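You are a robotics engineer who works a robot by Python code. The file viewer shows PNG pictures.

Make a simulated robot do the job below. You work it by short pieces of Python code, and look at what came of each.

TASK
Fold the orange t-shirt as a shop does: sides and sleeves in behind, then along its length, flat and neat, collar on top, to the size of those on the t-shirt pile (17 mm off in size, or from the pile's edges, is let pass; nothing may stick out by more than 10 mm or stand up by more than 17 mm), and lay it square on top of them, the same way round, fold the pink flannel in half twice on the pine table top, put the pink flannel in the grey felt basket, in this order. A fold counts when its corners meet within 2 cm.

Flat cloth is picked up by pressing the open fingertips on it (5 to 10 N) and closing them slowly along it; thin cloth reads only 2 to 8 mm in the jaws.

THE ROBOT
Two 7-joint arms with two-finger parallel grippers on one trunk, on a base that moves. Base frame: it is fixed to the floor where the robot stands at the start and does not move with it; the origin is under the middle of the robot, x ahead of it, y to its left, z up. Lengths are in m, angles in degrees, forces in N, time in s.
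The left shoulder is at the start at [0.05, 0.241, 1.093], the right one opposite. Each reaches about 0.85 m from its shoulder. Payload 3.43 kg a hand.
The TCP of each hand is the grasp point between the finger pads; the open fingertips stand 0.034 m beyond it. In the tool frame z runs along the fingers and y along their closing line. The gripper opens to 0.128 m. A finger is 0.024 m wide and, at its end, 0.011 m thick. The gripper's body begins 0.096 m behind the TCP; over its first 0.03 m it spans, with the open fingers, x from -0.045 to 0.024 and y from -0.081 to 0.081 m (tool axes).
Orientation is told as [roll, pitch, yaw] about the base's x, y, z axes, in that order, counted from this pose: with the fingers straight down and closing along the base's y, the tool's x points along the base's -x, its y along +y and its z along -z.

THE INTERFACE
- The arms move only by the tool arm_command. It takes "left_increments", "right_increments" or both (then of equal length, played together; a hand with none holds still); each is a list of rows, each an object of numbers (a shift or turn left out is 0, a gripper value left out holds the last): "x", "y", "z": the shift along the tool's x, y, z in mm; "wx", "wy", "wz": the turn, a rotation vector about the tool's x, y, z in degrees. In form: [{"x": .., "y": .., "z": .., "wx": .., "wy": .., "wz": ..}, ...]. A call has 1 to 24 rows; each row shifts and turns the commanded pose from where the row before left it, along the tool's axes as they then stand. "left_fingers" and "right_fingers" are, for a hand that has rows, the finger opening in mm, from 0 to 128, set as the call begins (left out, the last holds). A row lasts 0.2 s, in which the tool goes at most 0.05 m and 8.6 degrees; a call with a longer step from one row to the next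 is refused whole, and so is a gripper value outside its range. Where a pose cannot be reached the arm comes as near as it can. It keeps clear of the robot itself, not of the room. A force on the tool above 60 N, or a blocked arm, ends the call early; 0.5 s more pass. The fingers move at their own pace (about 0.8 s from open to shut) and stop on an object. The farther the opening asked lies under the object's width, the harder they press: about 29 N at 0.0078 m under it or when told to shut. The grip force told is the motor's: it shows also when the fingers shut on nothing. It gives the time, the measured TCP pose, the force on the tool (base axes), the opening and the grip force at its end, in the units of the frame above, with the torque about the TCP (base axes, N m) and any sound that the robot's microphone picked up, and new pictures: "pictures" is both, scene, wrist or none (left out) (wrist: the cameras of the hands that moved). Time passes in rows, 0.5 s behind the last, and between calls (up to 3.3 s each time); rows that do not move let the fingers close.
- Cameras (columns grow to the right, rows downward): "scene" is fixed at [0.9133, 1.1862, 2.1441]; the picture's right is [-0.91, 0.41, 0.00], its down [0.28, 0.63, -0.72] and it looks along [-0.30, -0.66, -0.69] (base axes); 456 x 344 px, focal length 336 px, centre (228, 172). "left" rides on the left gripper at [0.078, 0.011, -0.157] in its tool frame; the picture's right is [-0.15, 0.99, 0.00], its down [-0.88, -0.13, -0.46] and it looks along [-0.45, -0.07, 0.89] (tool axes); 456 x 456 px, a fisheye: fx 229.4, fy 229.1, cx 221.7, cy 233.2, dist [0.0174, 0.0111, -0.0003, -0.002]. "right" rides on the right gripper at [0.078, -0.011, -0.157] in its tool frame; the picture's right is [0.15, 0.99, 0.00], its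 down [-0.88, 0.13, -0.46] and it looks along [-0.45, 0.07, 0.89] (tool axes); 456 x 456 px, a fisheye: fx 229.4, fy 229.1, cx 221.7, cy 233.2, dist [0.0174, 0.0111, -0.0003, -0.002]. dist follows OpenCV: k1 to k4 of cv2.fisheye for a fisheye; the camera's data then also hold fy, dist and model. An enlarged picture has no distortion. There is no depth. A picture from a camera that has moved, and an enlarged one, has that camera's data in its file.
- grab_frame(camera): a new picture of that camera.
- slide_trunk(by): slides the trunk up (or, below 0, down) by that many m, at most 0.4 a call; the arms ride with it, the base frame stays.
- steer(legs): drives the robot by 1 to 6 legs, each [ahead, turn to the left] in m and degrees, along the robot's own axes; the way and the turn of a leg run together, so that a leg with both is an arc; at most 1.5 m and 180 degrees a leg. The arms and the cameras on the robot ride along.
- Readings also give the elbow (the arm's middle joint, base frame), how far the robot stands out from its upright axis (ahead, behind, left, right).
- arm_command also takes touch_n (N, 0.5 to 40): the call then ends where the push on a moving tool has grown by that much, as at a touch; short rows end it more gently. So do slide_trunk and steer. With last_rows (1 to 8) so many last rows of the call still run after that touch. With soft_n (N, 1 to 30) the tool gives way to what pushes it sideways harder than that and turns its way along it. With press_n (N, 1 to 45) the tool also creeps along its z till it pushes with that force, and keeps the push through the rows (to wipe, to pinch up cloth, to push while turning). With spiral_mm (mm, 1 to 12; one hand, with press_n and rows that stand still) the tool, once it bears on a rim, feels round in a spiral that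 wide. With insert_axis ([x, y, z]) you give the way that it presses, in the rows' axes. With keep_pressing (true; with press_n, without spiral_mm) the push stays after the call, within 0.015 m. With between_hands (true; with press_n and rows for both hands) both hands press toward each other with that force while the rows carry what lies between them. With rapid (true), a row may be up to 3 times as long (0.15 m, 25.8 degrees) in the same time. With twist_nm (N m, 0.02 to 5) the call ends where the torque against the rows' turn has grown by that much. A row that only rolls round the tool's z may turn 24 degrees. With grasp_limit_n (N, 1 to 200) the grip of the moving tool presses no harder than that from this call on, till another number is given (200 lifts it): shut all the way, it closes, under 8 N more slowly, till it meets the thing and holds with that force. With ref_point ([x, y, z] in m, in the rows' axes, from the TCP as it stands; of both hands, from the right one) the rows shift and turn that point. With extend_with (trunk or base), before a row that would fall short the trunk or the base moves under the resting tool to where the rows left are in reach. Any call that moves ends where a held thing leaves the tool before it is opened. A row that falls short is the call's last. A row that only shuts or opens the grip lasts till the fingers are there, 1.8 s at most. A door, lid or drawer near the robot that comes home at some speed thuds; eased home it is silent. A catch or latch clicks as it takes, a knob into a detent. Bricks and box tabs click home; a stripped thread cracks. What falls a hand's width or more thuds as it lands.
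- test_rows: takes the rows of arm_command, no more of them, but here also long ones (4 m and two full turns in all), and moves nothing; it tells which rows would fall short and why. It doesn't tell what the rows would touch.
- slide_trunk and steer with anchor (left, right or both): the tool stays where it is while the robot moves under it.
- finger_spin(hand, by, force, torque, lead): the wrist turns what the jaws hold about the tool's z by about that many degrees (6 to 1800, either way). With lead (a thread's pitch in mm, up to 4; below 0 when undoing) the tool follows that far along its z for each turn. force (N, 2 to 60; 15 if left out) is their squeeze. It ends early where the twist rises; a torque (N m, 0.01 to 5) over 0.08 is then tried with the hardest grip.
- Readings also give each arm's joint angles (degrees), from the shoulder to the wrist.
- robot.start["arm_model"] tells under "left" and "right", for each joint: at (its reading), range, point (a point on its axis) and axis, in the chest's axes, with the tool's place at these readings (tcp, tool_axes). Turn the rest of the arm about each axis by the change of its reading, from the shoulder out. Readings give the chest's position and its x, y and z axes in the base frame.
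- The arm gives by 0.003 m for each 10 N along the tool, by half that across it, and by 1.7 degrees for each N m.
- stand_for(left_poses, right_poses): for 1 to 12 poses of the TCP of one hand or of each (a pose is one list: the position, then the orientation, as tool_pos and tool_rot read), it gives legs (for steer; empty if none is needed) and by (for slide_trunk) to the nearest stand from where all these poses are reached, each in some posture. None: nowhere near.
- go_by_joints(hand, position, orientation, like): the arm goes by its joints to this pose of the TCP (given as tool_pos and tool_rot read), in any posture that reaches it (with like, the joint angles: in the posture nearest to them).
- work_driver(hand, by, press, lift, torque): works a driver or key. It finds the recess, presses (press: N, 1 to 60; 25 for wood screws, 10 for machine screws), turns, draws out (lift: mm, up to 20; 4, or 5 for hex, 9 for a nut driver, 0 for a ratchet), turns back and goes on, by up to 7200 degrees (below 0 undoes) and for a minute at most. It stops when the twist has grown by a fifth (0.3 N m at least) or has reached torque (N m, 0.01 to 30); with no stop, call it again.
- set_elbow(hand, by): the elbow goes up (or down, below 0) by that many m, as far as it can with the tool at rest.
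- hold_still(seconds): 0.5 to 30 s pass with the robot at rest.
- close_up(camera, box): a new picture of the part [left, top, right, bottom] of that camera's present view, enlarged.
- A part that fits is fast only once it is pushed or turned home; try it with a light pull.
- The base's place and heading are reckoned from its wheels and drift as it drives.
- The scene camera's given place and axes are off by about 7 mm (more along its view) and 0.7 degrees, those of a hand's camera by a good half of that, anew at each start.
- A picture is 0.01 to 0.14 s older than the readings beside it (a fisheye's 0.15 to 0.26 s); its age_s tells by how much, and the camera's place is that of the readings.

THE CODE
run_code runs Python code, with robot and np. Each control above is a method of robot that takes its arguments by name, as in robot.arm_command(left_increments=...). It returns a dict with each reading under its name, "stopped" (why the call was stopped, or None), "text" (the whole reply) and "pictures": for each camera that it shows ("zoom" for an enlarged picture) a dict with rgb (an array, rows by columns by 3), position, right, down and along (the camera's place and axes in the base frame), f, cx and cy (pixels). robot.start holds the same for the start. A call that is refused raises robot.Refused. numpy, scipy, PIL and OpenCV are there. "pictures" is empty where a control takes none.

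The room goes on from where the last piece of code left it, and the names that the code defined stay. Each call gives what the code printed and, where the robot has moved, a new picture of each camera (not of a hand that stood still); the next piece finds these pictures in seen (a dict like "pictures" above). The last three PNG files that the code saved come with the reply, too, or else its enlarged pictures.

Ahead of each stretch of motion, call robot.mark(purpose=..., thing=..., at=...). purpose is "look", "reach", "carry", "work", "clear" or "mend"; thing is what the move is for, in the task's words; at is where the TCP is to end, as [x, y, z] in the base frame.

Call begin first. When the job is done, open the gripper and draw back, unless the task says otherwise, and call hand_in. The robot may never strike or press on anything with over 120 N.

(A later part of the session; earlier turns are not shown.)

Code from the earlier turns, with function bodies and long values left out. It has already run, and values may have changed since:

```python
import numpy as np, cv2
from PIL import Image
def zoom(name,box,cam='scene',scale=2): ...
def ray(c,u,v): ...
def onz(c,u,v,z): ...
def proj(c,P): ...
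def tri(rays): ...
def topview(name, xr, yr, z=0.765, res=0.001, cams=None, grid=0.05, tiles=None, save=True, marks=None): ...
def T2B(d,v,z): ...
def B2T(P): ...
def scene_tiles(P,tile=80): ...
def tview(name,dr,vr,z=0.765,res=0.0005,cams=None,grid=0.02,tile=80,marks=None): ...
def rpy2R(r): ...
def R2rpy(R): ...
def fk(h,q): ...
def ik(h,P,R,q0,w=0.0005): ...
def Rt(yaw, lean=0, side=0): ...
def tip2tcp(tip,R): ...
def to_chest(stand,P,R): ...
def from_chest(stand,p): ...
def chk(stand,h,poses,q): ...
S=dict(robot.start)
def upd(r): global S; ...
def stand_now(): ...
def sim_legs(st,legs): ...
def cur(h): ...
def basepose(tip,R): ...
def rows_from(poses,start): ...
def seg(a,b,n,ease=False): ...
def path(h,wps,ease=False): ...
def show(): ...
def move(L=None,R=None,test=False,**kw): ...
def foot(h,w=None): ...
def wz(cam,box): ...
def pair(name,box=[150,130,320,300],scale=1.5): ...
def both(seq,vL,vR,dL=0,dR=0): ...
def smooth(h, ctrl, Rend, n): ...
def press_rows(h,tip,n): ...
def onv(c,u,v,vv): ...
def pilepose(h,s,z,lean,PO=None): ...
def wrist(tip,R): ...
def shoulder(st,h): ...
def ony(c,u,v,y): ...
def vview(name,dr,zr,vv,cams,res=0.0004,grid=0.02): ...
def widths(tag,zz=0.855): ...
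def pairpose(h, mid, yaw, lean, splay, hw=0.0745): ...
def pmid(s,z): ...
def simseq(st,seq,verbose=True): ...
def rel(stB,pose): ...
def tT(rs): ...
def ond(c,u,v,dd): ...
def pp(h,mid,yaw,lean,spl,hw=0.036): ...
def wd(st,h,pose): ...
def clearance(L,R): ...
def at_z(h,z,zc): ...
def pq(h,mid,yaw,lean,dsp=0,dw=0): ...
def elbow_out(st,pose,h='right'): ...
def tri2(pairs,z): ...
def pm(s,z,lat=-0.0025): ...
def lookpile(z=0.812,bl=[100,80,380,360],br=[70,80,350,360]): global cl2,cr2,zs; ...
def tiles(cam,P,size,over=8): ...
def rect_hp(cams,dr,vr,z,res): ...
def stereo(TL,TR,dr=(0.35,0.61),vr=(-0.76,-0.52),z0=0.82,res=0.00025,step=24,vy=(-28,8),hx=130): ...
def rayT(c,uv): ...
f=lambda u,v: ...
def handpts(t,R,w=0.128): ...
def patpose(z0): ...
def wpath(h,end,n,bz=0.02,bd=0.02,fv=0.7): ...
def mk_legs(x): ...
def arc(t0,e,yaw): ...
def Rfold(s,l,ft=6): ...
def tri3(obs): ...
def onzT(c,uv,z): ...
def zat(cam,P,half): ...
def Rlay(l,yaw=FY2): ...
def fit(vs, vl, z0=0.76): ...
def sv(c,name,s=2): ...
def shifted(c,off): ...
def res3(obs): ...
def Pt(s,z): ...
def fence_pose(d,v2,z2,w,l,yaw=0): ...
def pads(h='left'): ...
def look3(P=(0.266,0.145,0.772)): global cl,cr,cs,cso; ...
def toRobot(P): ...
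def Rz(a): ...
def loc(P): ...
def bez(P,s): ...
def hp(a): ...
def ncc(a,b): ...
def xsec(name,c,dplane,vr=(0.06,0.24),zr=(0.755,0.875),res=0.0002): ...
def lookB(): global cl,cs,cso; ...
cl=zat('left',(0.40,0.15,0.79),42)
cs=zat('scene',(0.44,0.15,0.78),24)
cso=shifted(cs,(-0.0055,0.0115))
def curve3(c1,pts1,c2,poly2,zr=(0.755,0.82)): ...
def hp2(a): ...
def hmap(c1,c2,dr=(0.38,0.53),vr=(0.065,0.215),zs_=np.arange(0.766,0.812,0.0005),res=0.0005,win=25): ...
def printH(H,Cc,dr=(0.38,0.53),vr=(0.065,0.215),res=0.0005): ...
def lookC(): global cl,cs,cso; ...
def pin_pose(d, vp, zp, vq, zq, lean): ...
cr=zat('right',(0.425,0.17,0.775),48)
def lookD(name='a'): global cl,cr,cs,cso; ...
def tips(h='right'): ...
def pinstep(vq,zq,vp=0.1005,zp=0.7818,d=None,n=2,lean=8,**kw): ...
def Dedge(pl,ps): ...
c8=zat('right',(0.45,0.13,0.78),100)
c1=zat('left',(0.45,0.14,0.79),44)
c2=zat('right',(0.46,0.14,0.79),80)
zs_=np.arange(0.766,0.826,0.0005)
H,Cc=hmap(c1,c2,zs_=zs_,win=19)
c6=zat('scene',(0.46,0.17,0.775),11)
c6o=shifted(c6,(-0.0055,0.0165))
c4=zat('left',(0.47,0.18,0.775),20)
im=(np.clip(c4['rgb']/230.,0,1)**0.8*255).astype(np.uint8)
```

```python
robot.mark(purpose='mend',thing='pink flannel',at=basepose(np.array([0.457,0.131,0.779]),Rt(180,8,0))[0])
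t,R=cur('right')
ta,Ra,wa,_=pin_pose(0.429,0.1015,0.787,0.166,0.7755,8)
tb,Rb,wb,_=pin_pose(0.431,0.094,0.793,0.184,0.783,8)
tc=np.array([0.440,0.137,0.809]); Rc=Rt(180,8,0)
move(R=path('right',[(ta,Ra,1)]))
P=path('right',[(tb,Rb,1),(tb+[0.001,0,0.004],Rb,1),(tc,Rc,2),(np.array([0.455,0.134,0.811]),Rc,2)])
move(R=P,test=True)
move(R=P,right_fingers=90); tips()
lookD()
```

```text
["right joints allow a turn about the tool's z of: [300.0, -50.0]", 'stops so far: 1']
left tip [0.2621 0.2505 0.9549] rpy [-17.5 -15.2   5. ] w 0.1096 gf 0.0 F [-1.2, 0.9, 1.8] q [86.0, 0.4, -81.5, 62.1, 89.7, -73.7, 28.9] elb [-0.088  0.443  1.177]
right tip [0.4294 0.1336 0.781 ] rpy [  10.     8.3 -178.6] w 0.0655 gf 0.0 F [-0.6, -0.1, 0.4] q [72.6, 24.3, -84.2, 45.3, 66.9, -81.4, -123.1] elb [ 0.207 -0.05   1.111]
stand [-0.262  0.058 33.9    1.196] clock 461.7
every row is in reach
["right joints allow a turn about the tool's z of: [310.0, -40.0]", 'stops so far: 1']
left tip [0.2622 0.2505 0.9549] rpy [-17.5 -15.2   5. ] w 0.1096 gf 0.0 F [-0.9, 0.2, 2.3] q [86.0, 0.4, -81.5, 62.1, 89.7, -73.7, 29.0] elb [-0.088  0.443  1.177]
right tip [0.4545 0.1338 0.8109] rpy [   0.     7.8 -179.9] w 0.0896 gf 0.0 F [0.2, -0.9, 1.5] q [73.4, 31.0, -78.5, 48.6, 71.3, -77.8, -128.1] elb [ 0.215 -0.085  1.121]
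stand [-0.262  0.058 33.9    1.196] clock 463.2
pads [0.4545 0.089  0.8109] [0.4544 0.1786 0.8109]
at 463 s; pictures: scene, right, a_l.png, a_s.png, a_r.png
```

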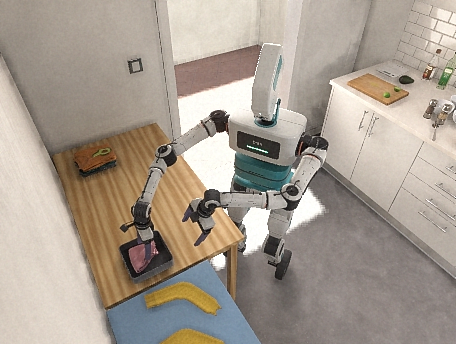

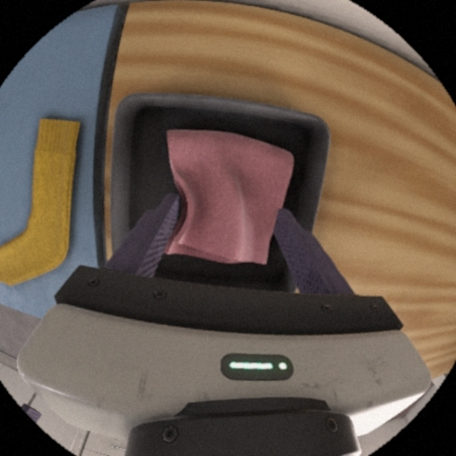

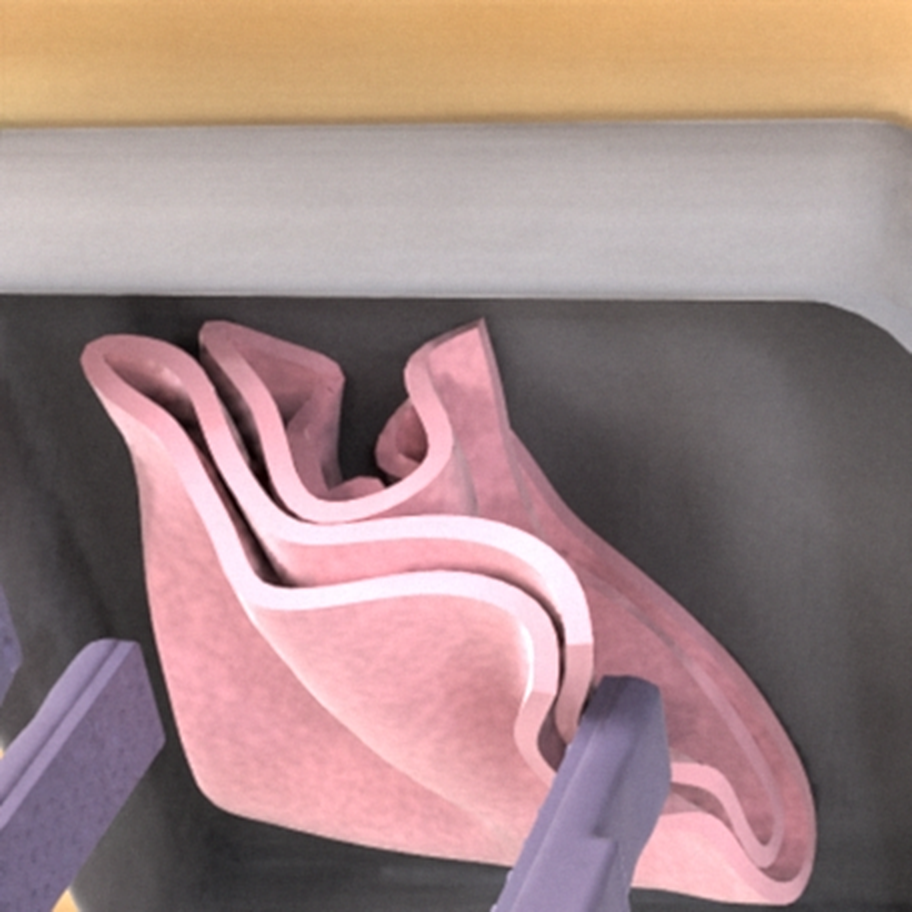

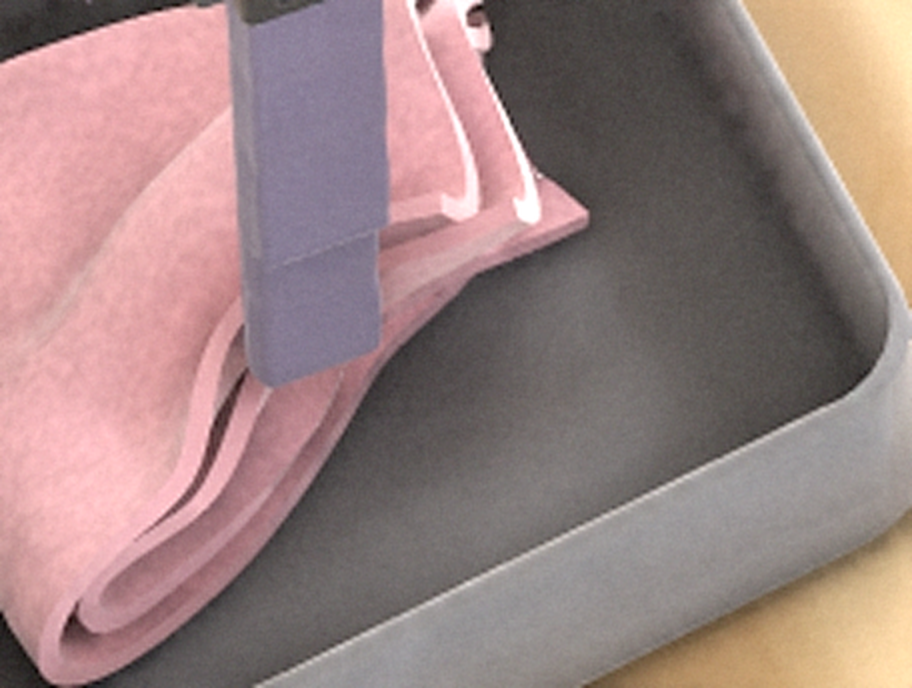

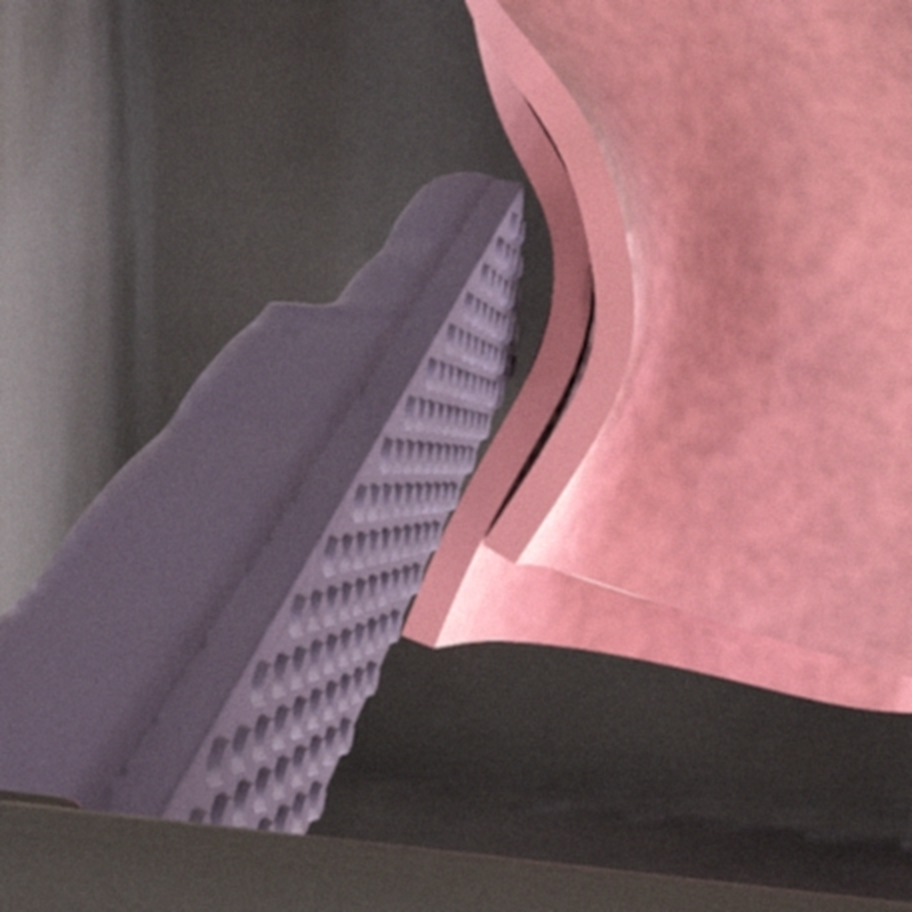

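```python
c4=zat('left',(0.44,0.165,0.775),27); im=(np.clip(c4['rgb']/230.,0,1)**0.9*255).astype(np.uint8); 
g=im.astype(float); from scipy.ndimage import gaussian_filter as gf_
g=np.clip(g+1.5*(g-gf_(g,(6,6,0))),0,255).astype(np.uint8); Image.fromarray(g).resize((912,912),Image.LANCZOS).save('b_l.png')
tview('b_t',(0.38,0.53),(0.10,0.22),z=0.771,res=0.0002,cams=[cl])
c6=zat('scene',(0.45,0.165,0.775),12); c6o=shifted(c6,(-0.0055,0.0165))
tview('b_t2',(0.38,0.53),(0.10,0.22),z=0.768,res=0.0002,cams=[c6o])
print('B',res3([(cl,(572,646)),(cr,(437,647))]),'A',res3([(cl,(534,692)),(cr,(518,562))]))
c1=zat('left',(0.45,0.15,0.78),36)
for uv in [(513,430),(560,500),(600,545),(660,590),(720,645),(780,725)]: print('D',np.round(onzT(cl,uv,0.766),4))
for uv in [(484,320),(510,430),(540,535),(590,570),(650,625),(700,680),(750,760)]: print('C',np.round(onzT(cl,uv,0.771),4),np.round(onzT(cl,uv,0.776),4))
```

```text
B (array([0.4136, 0.1827, 0.8232]), array([0.0002, 0.0002])) A (array([0.4255, 0.1742, 0.823 ]), array([0., 0.]))
D [0.4155 0.1555 0.766 ]
D [0.4318 0.1619 0.766 ]
D [0.4425 0.1681 0.766 ]
D [0.4531 0.1785 0.766 ]
D [0.4666 0.1888 0.766 ]
D [0.4875 0.1987 0.766 ]
C [0.387  0.1567 0.771 ] [0.3832 0.1589 0.776 ]
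C [0.4114 0.1571 0.771 ] [0.4073 0.1593 0.776 ]
C [0.4365 0.1586 0.771 ] [0.432  0.1608 0.776 ]
C [0.4445 0.1672 0.771 ] [0.4399 0.1692 0.776 ]
C [0.4578 0.1772 0.771 ] [0.453  0.1791 0.776 ]
C [0.4716 0.1854 0.771 ] [0.4666 0.1872 0.776 ]
C [0.493  0.1931 0.771 ] [0.4877 0.1948 0.776 ]
at 463 s; pictures: b_l.png, b_t.png, b_t2.png
```

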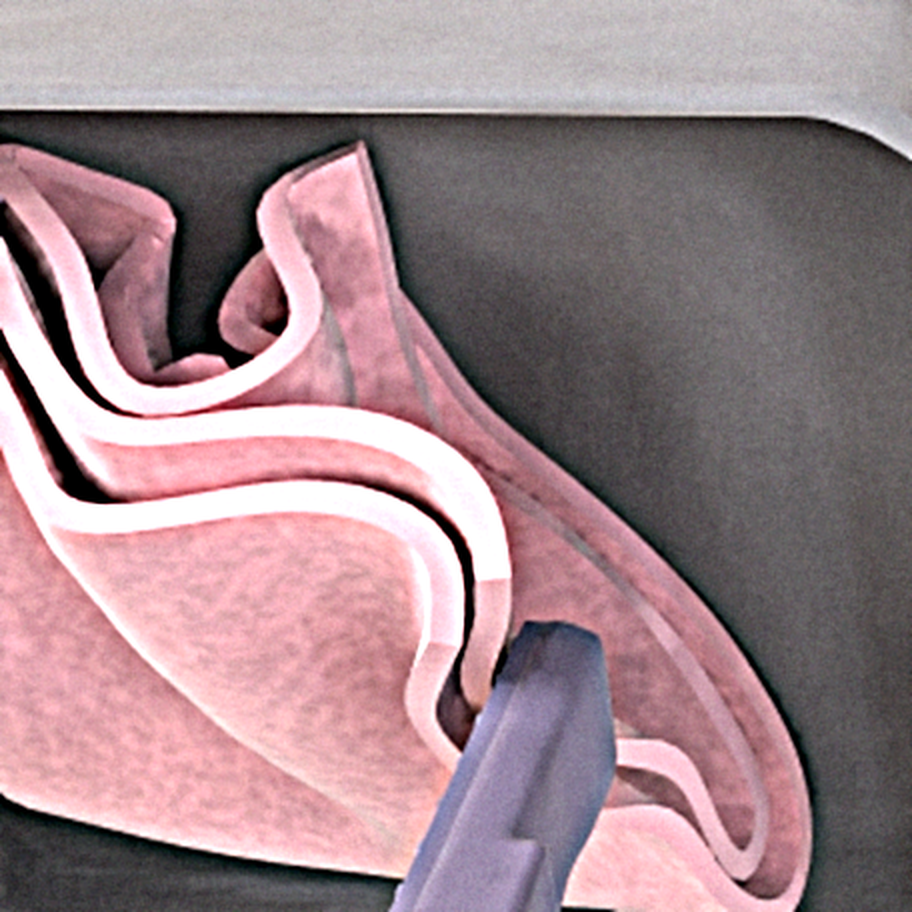

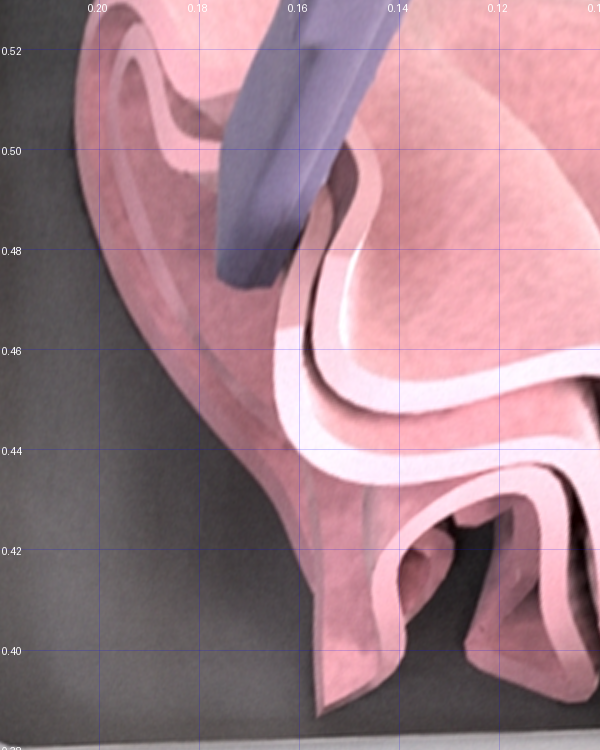

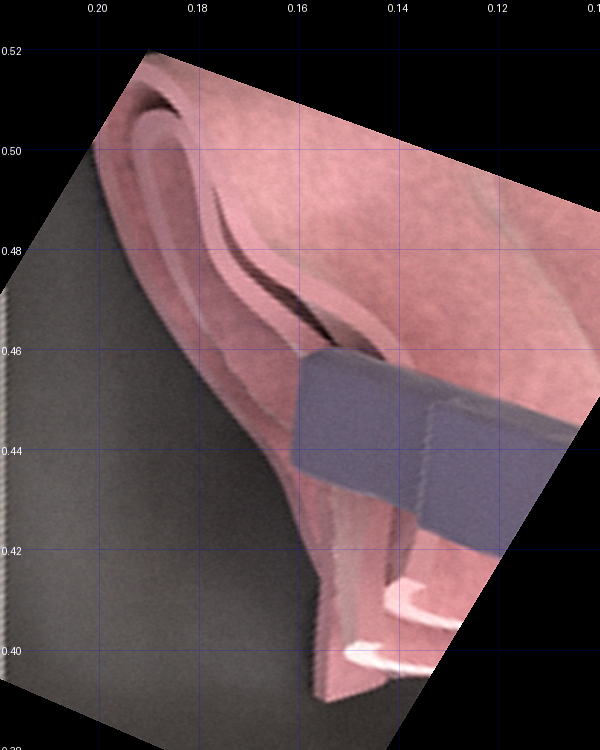

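```python
def qpose(Q,w,yaw,lean,tilt):
    R=Rz(yaw)@Rt(180,lean,tilt); y=R[:,1]*np.sign(R[1,1]); return np.array(Q,float)-y*w/2,R
print(np.round(Rz(20),2))
for yaw,lean in [(15,6),(20,5),(20,6),(24,4),(24,6)]:
    t,R=qpose((0.454,0.161,0.7725),0.062,yaw,lean,-9.5); y=R[:,1]*np.sign(R[1,1])
    t2,R2=qpose((0.443,0.192,0.7725),0.095,yaw,lean,-6.5)
    print(yaw,lean,np.round(t-y*0.031,4),round(wd(stand_now(),'right',(t,R)),3),round(wd(stand_now(),'right',(t2,R2)),3),clearance([cur('left')]*2,[(t,R),(t2,R2)]))
```

```text
[[ 0.94 -0.34  0.  ]
 [ 0.34  0.94  0.  ]
 [ 0.    0.    1.  ]]
15 6 [0.4698 0.1019 0.7827] 0.601 0.599 [0.084, 0.081]
20 5 [0.4749 0.1035 0.7827] 0.604 0.604 [0.089, 0.087]
20 6 [0.4749 0.1035 0.7827] 0.6 0.6 [0.085, 0.084]
24 4 [0.4789 0.1051 0.7827] 0.608 0.61 [0.094, 0.093]
24 6 [0.4789 0.1051 0.7827] 0.599 0.601 [0.087, 0.087]
at 463 s; pictures: none, as the robot has not moved
```

```python
for lean in (6,8,10):
    P=path('right',[(*qpose((0.456,0.158,0.800),0.062,20,lean,-9),4),(*qpose((0.454,0.161,0.772),0.062,20,lean,-9.5),3),(*qpose((0.443,0.192,0.7725),0.095,20,lean,-6.5),3)])
    print(lean); move(R=P,test=True)
print(shoulder(stand_now(),'right'),wrist(*qpose((0.454,0.161,0.772),0.062,20,8,-9.5)))
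print([ (j['range']) for j in robot.start['arm_model']['right']['joints']] if 'joints' in robot.start['arm_model']['right'] else robot.start['arm_model']['right'].keys())
```

```text
6
every row is in reach
8
every row is in reach
10
every row is in reach
[-0.08562414 -0.11459594  1.1959    ] [0.41405357 0.16088489 1.040822  ]
dict_keys(['at', 'range', 'point', 'axis', 'slides', 'tcp', 'tool_axes'])
at 463 s; pictures: scene
```

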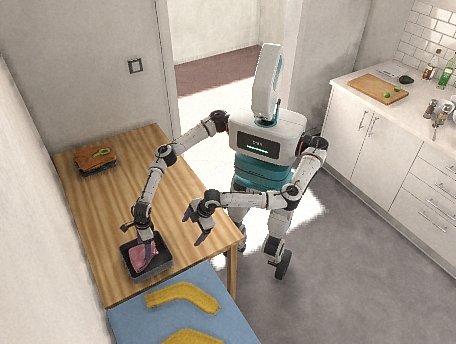

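```python
YW=20
a=qpose((0.457,0.1615,0.800),0.062,YW,8,-9); b=qpose((0.457,0.1625,0.7755),0.062,YW,8,-8)
robot.mark(purpose='mend',thing='pink flannel',at=basepose(*b)[0])
P=path('right',[(*a,5),(*b,4)]); P+=[P[-1]]*2
move(R=P,right_fingers=62); tips()
def lookE(name='a'):
    global cl,cs,cso,cr
    cl=zat('left',(0.425,0.155,0.785),40); sv(cl,name+'_l')
    cs=zat('scene',(0.44,0.165,0.78),19); cso=shifted(cs,(-0.0055,0.0165))
    im=(np.clip(cs['rgb']/230.,0,1)**0.8*255).astype(np.uint8); Image.fromarray(im).resize((912,688),Image.LANCZOS).save(name+'_s.png')
    cr=zat('right',(0.44,0.165,0.775),70); sv(cr,name+'_r')
lookE(); print([ (k,S[k]) for k in S if 'torque' in k])
```

```text
["right joints allow a turn about the tool's z of: [330.0, -20.0]", 'stops so far: 1']
left tip [0.2621 0.2505 0.955 ] rpy [-17.5 -15.3   5. ] w 0.1096 gf 0.1 F [-1.1, 0.4, 2.3] q [86.0, 0.4, -81.5, 62.1, 89.7, -73.7, 28.9] elb [-0.088  0.443  1.177]
right tip [0.4681 0.1342 0.7804] rpy [   7.8    8.1 -158.8] w 0.0617 gf 0.1 F [0.1, -0.1, 2.6] q [72.4, 23.7, -81.2, 37.0, 68.1, -74.5, -150.8] elb [ 0.207 -0.047  1.111]
stand [-0.262  0.058 33.9    1.196] clock 465.6
pads [0.4786 0.1055 0.7845] [0.4576 0.1629 0.7762]
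[('left_torque', [-0.09, -0.19, 0.2]), ('right_torque', [0.17, 0.08, -0.06])]
at 466 s; pictures: scene, right, a_l.png, a_s.png, a_r.png
```

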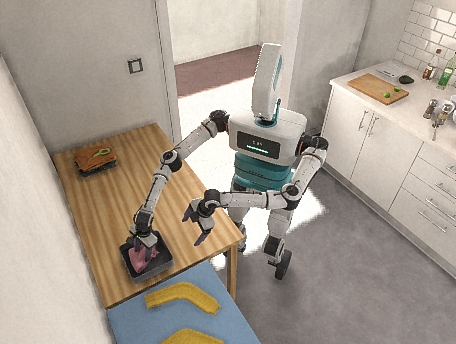

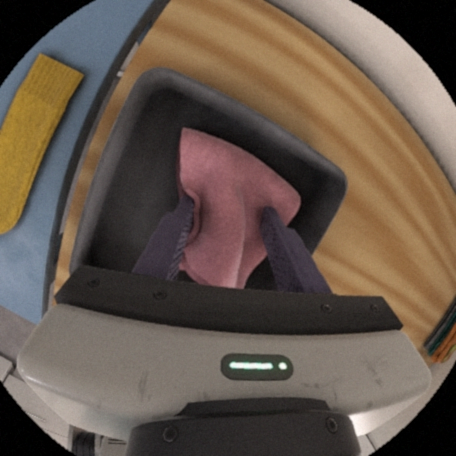

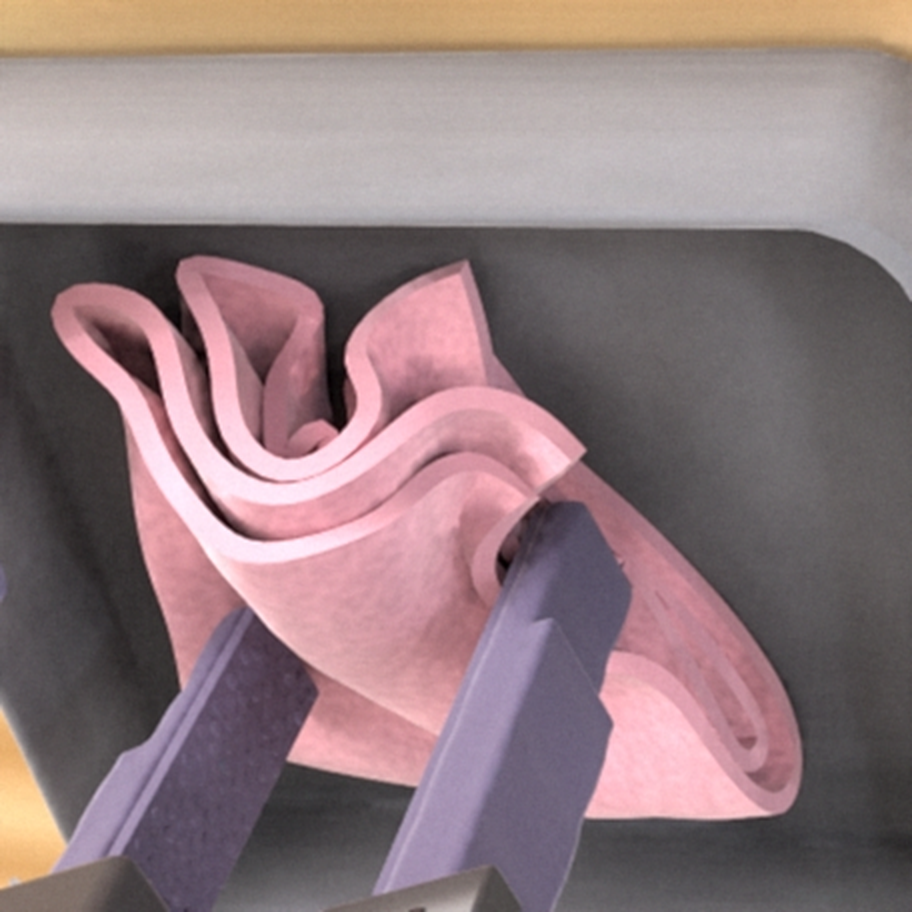

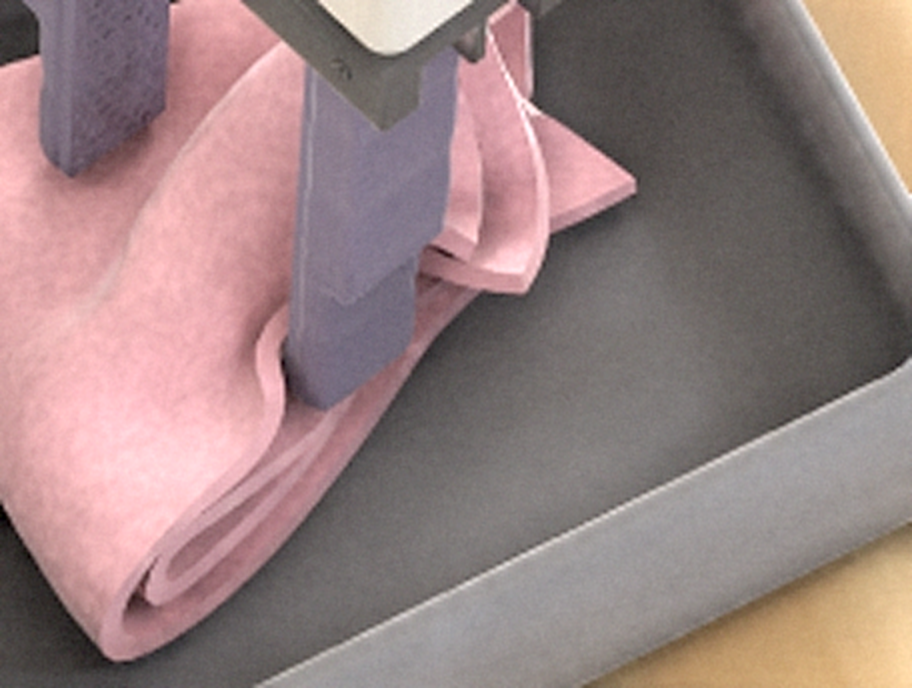

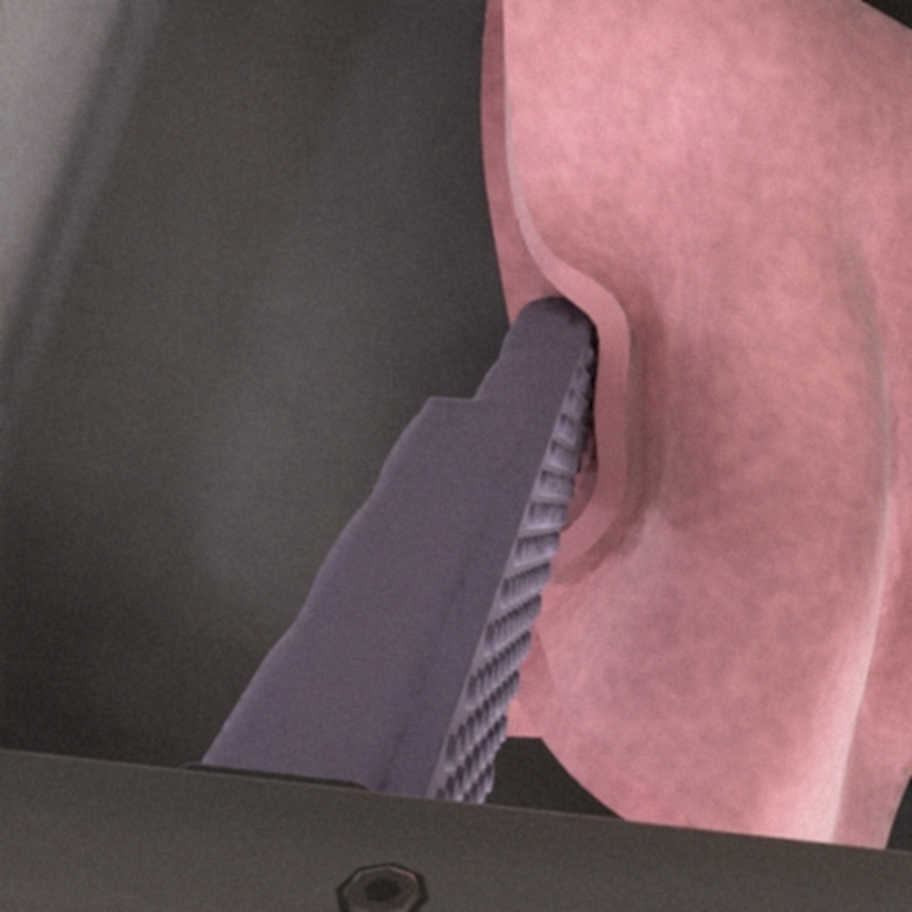

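```python
PIN=np.array([0.4786,0.1055,0.7838])
def spread(w,zq,yaw,lean=8,n=1,pin=None,still=0):
    pin=PIN if pin is None else np.array(pin,float)
    tilt=np.degrees(np.arcsin((zq-pin[2])/w)); R=Rz(yaw)@Rt(180,lean,tilt); y=R[:,1]*np.sign(R[1,1])
    P=path('right',[(pin+y*w/2,R,n)]); P+=[P[-1]]*still
    r=upd(robot.arm_command(right_increments=rows_from(P,cur('right')),right_fingers=float(w*1000)))
    if r['stopped']: print('STOPPED',r['stopped'])
    tips(); print('F',S['right_contact_force'],'T',S['right_torque'],'w',S['right_gripper_width'],'gf',S['right_grip_force'])
robot.mark(purpose='mend',thing='pink flannel',at=basepose(*qpose((0.447,0.193,0.7745),0.094,YW,8,-6))[0])
t,R=cur('right')
a=qpose((0.4576,0.1629,0.7742),0.0617,YW,8,-9)
upd(robot.arm_command(right_increments=rows_from([a,a,a],cur('right')))); tips(); print(S['right_contact_force'],S['right_torque'])
```

```text
pads [0.4784 0.1061 0.7842] [0.4575 0.1633 0.7745]
[0.1, -0.1, 3.6] [0.18, 0.0, -0.03]
at 466 s; pictures: scene
```

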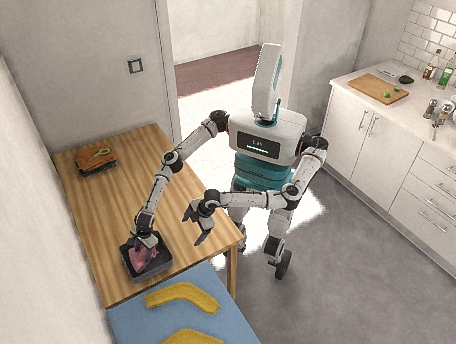

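```python
spread(0.0730,0.7735,YW,still=1)
lookE()
```

```text
pads [0.4781 0.1048 0.7834] [0.4538 0.1725 0.7728]
F [-0.1, -0.5, 1.8] T [0.19, -0.02, 0.08] w 0.0727 gf 0.4
at 467 s; pictures: scene, right, a_l.png, a_s.png, a_r.png
```

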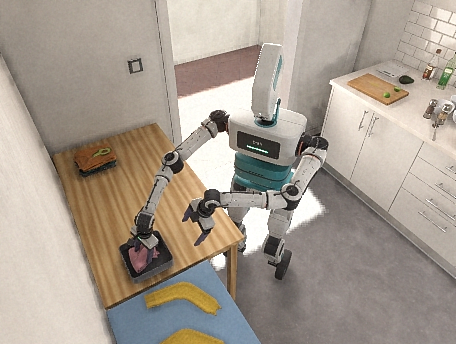

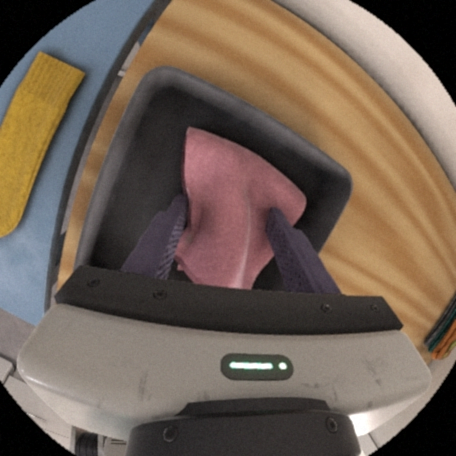

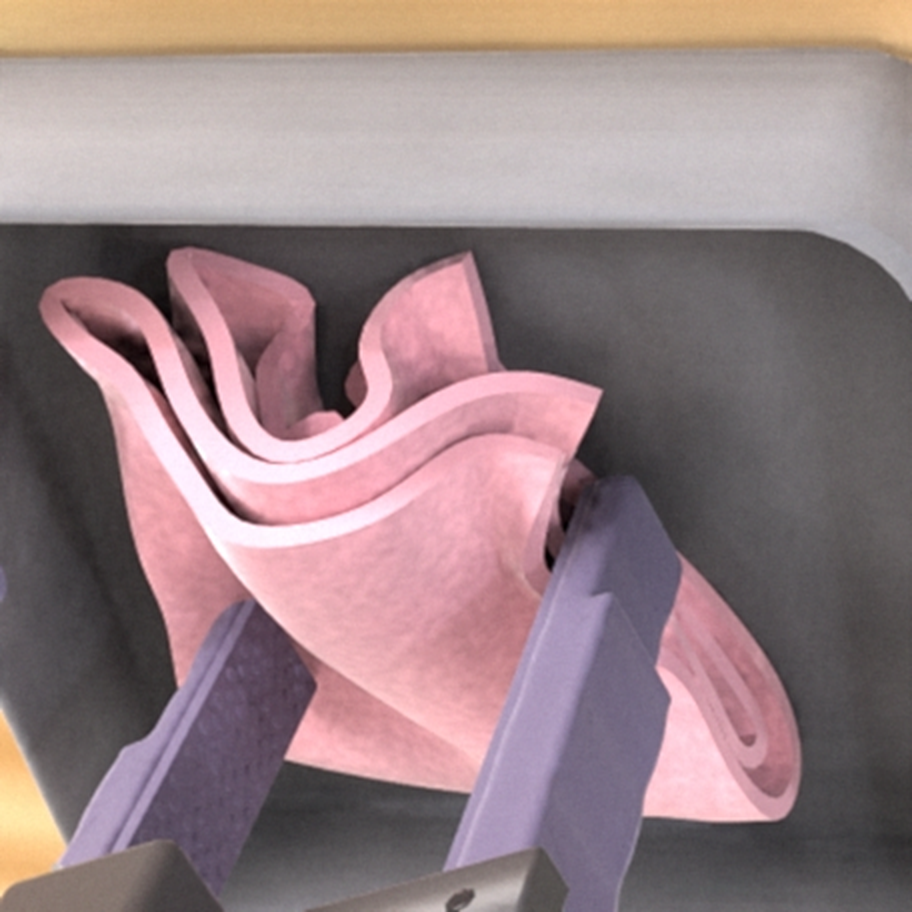

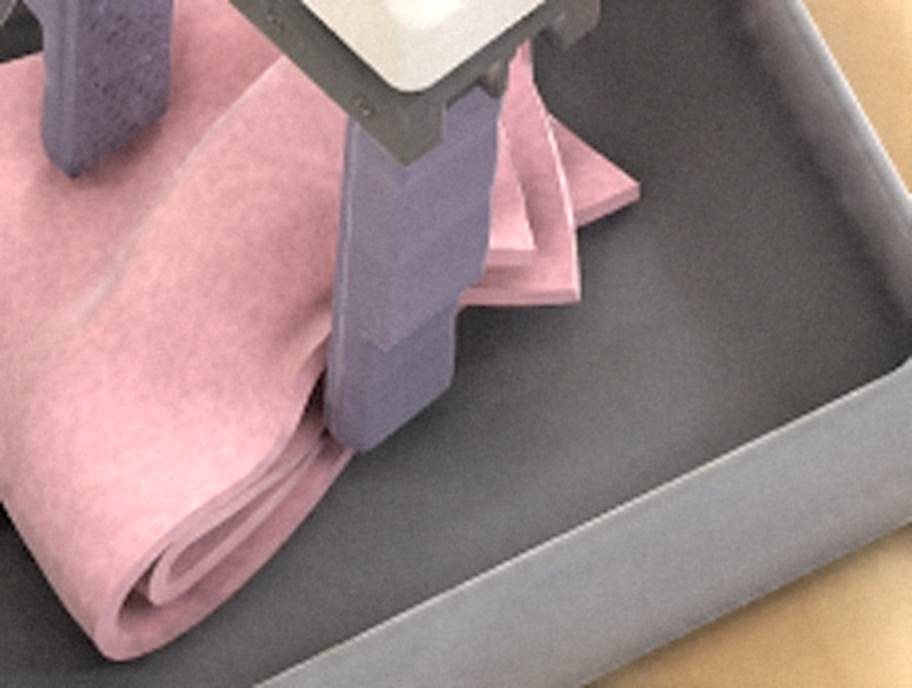

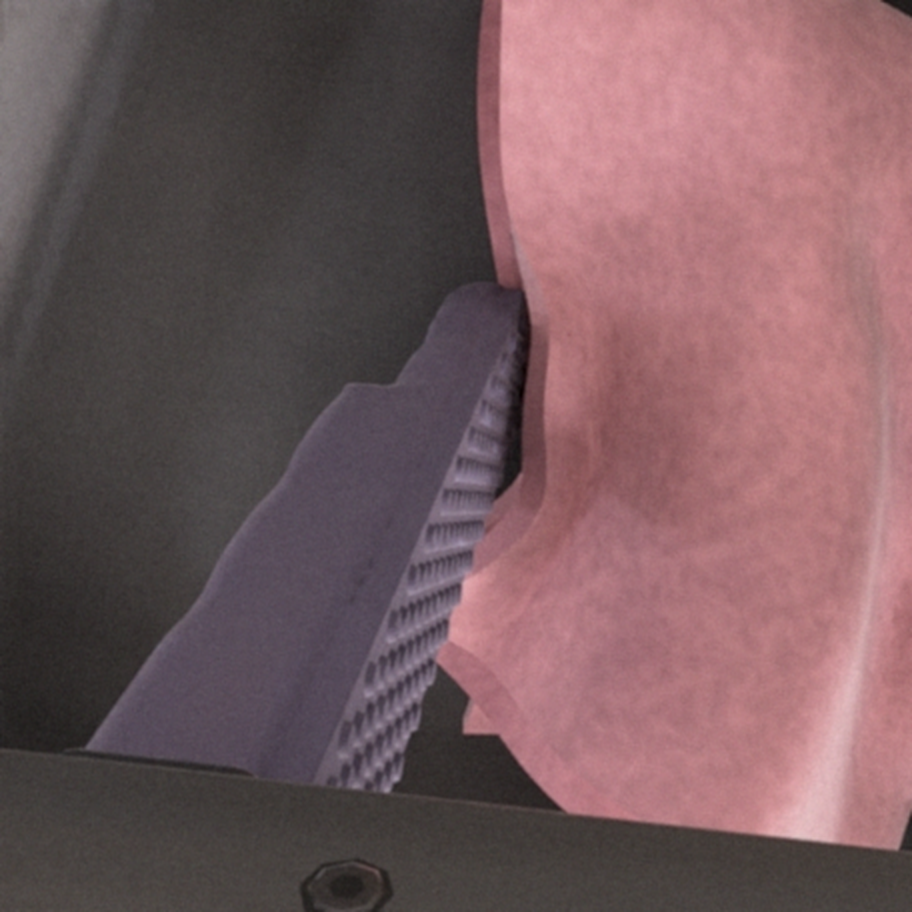

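```python
for uv in [(500,368),(580,462),(680,555),(740,620),(780,690)]: print('D',np.round(onzT(cl,uv,0.767),4))
PIN=np.array([0.4781,0.1052,0.7836])
robot.mark(purpose='mend',thing='pink flannel',at=basepose(*qpose((0.458,0.161,0.772),0.060,YW,8,-9))[0])
a=qpose((0.4538,0.1725,0.7790),0.0727,YW,8,-3.7)
upd(robot.arm_command(right_increments=rows_from([a],cur('right'))))
spread(0.0600,0.7785,YW,n=2,still=1)
F0=np.array(S['right_contact_force'])
spread(0.0600,0.7740,YW,n=2,still=2,pin=[0.4781,0.1052,0.7828])
spread(0.0600,0.7720,YW,n=1,still=2,pin=[0.4781,0.1052,0.7822])
lookE()
```

```text
D [0.4167 0.1553 0.767 ]
D [0.4385 0.1673 0.767 ]
D [0.4608 0.184  0.767 ]
D [0.4771 0.1941 0.767 ]
D [0.496  0.2003 0.767 ]
pads [0.478  0.1069 0.7828] [0.4577 0.1621 0.7784]
F [-1.2, -0.1, 2.2] T [0.1, -0.14, -0.01] w 0.059 gf 0.0
pads [0.4775 0.1048 0.7836] [0.4578 0.1597 0.7745]
F [1.0, 1.1, 1.4] T [0.09, 0.17, -0.05] w 0.059 gf 0.1
pads [0.4779 0.1055 0.7822] [0.4582 0.1602 0.7724]
F [-0.9, -0.8, 4.0] T [0.16, 0.06, 0.01] w 0.059 gf 0.1
at 470 s; pictures: scene, right, a_l.png, a_s.png, a_r.png
```

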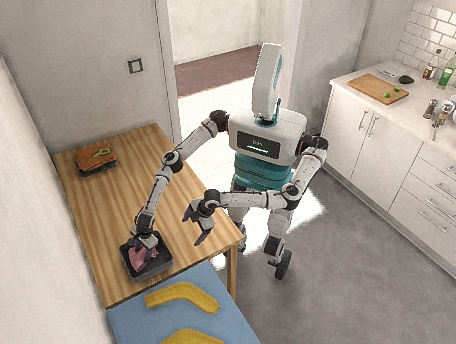

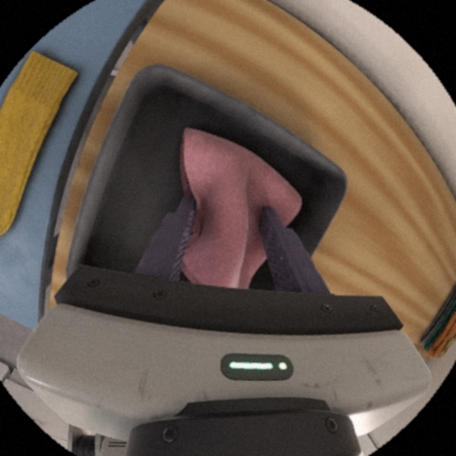

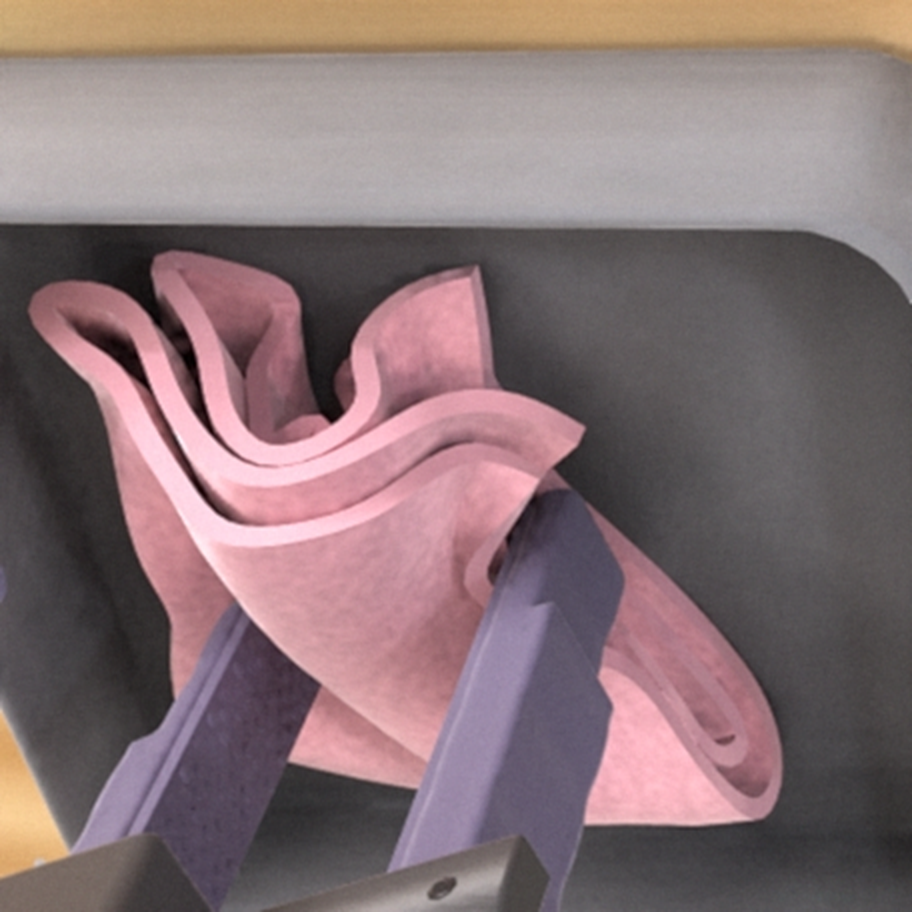

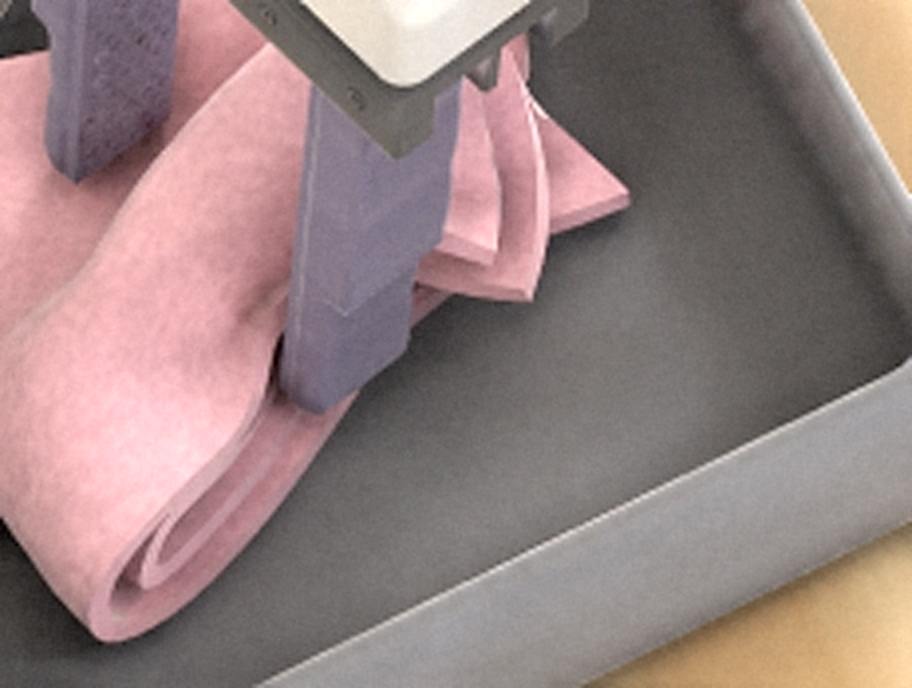

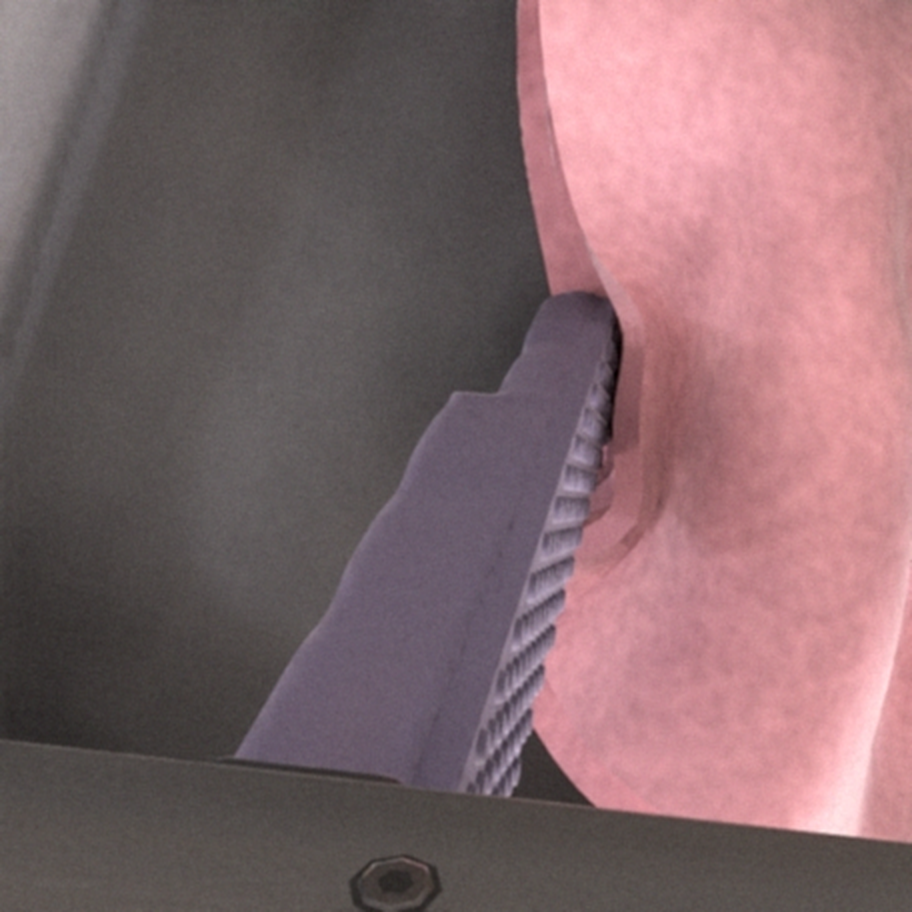

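```python
spread(0.0590,0.7698,YW,n=1,still=3,pin=[0.4779,0.1055,0.7818])
c7=zat('scene',(0.455,0.17,0.772),9); im=(np.clip(c7['rgb']/210.,0,1)**0.8*255).astype(np.uint8); Image.fromarray(im).resize((912,688),Image.LANCZOS).save('b_s.png')
c4=zat('left',(0.455,0.17,0.772),16); sv(c4,'b_l')
```

```text
pads [0.4782 0.1064 0.7831] [0.4583 0.1605 0.771 ]
F [0.2, -0.2, 4.4] T [0.09, 0.21, -0.07] w 0.0589 gf 0.1
at 471 s; pictures: scene, b_s.png, b_l.png
```

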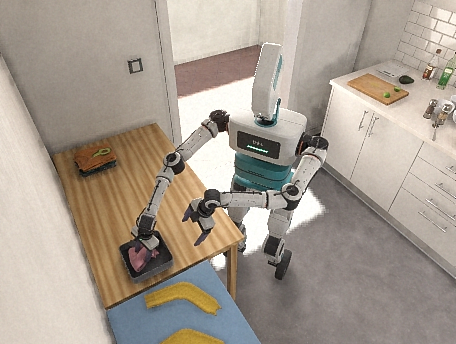

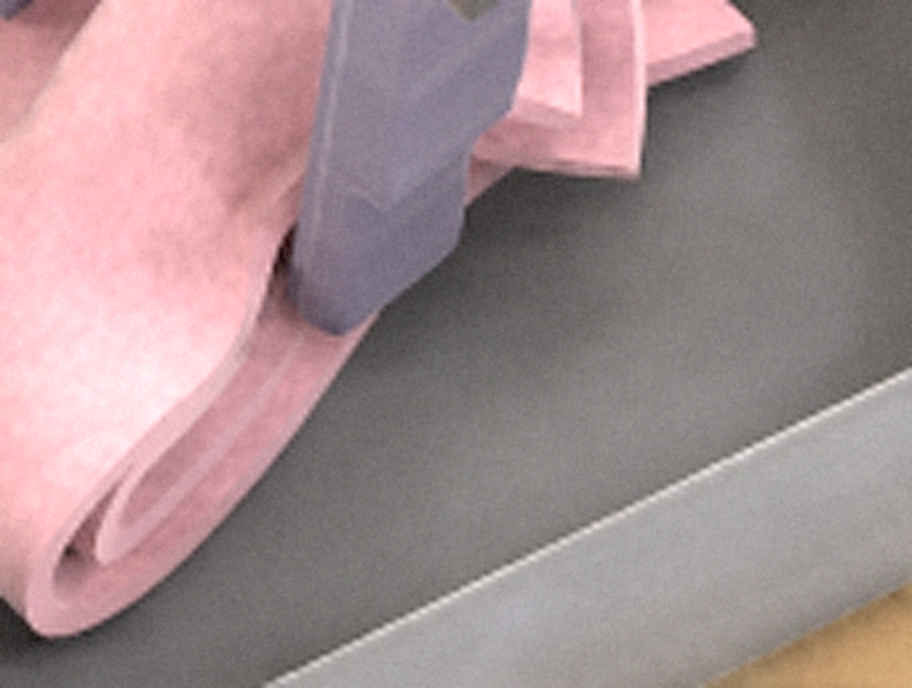

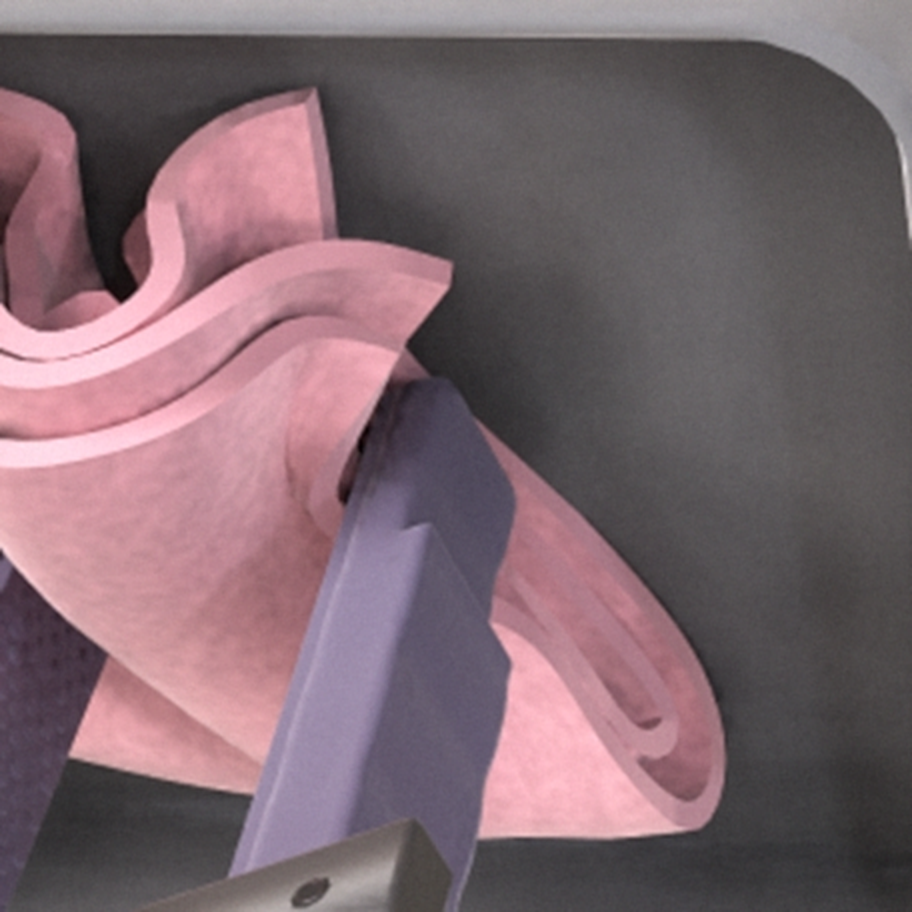

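```python
def down(mm,still=2):
    t,R=cur('right'); rows=rows_from([(t-[0,0,mm/1000],R)],(t,R))+[dict(x=0)]*still
    upd(robot.arm_command(right_increments=rows)); tips(); print('F',S['right_contact_force'],'T',S['right_torque'])
down(1.2)
robot.mark(purpose='mend',thing='pink flannel',at=basepose(*qpose((0.447,0.193,0.771),0.094,YW,8,-7))[0])
pp,pq=pads('right'); t,R=cur('right'); y=R[:,1]*np.sign(R[1,1]); w=S['right_gripper_width']
PIN=t-y*w/2; ZQ=(t+y*w/2)[2]; print(PIN,ZQ)
spread(0.0705,ZQ,YW,still=2)
lookE()
```

```text
pads [0.4782 0.1064 0.7828] [0.4582 0.1605 0.7707]
F [0.7, -0.4, 5.7] T [0.22, 0.19, -0.05]
[0.47818911 0.10639049 0.78276152] 0.7707313581218669
pads [0.4788 0.1042 0.7826] [0.4554 0.1695 0.7703]
F [1.3, -2.1, 5.6] T [0.14, 0.13, 0.0] w 0.0704 gf 0.0
at 473 s; pictures: scene, right, a_l.png, a_s.png, a_r.png
```

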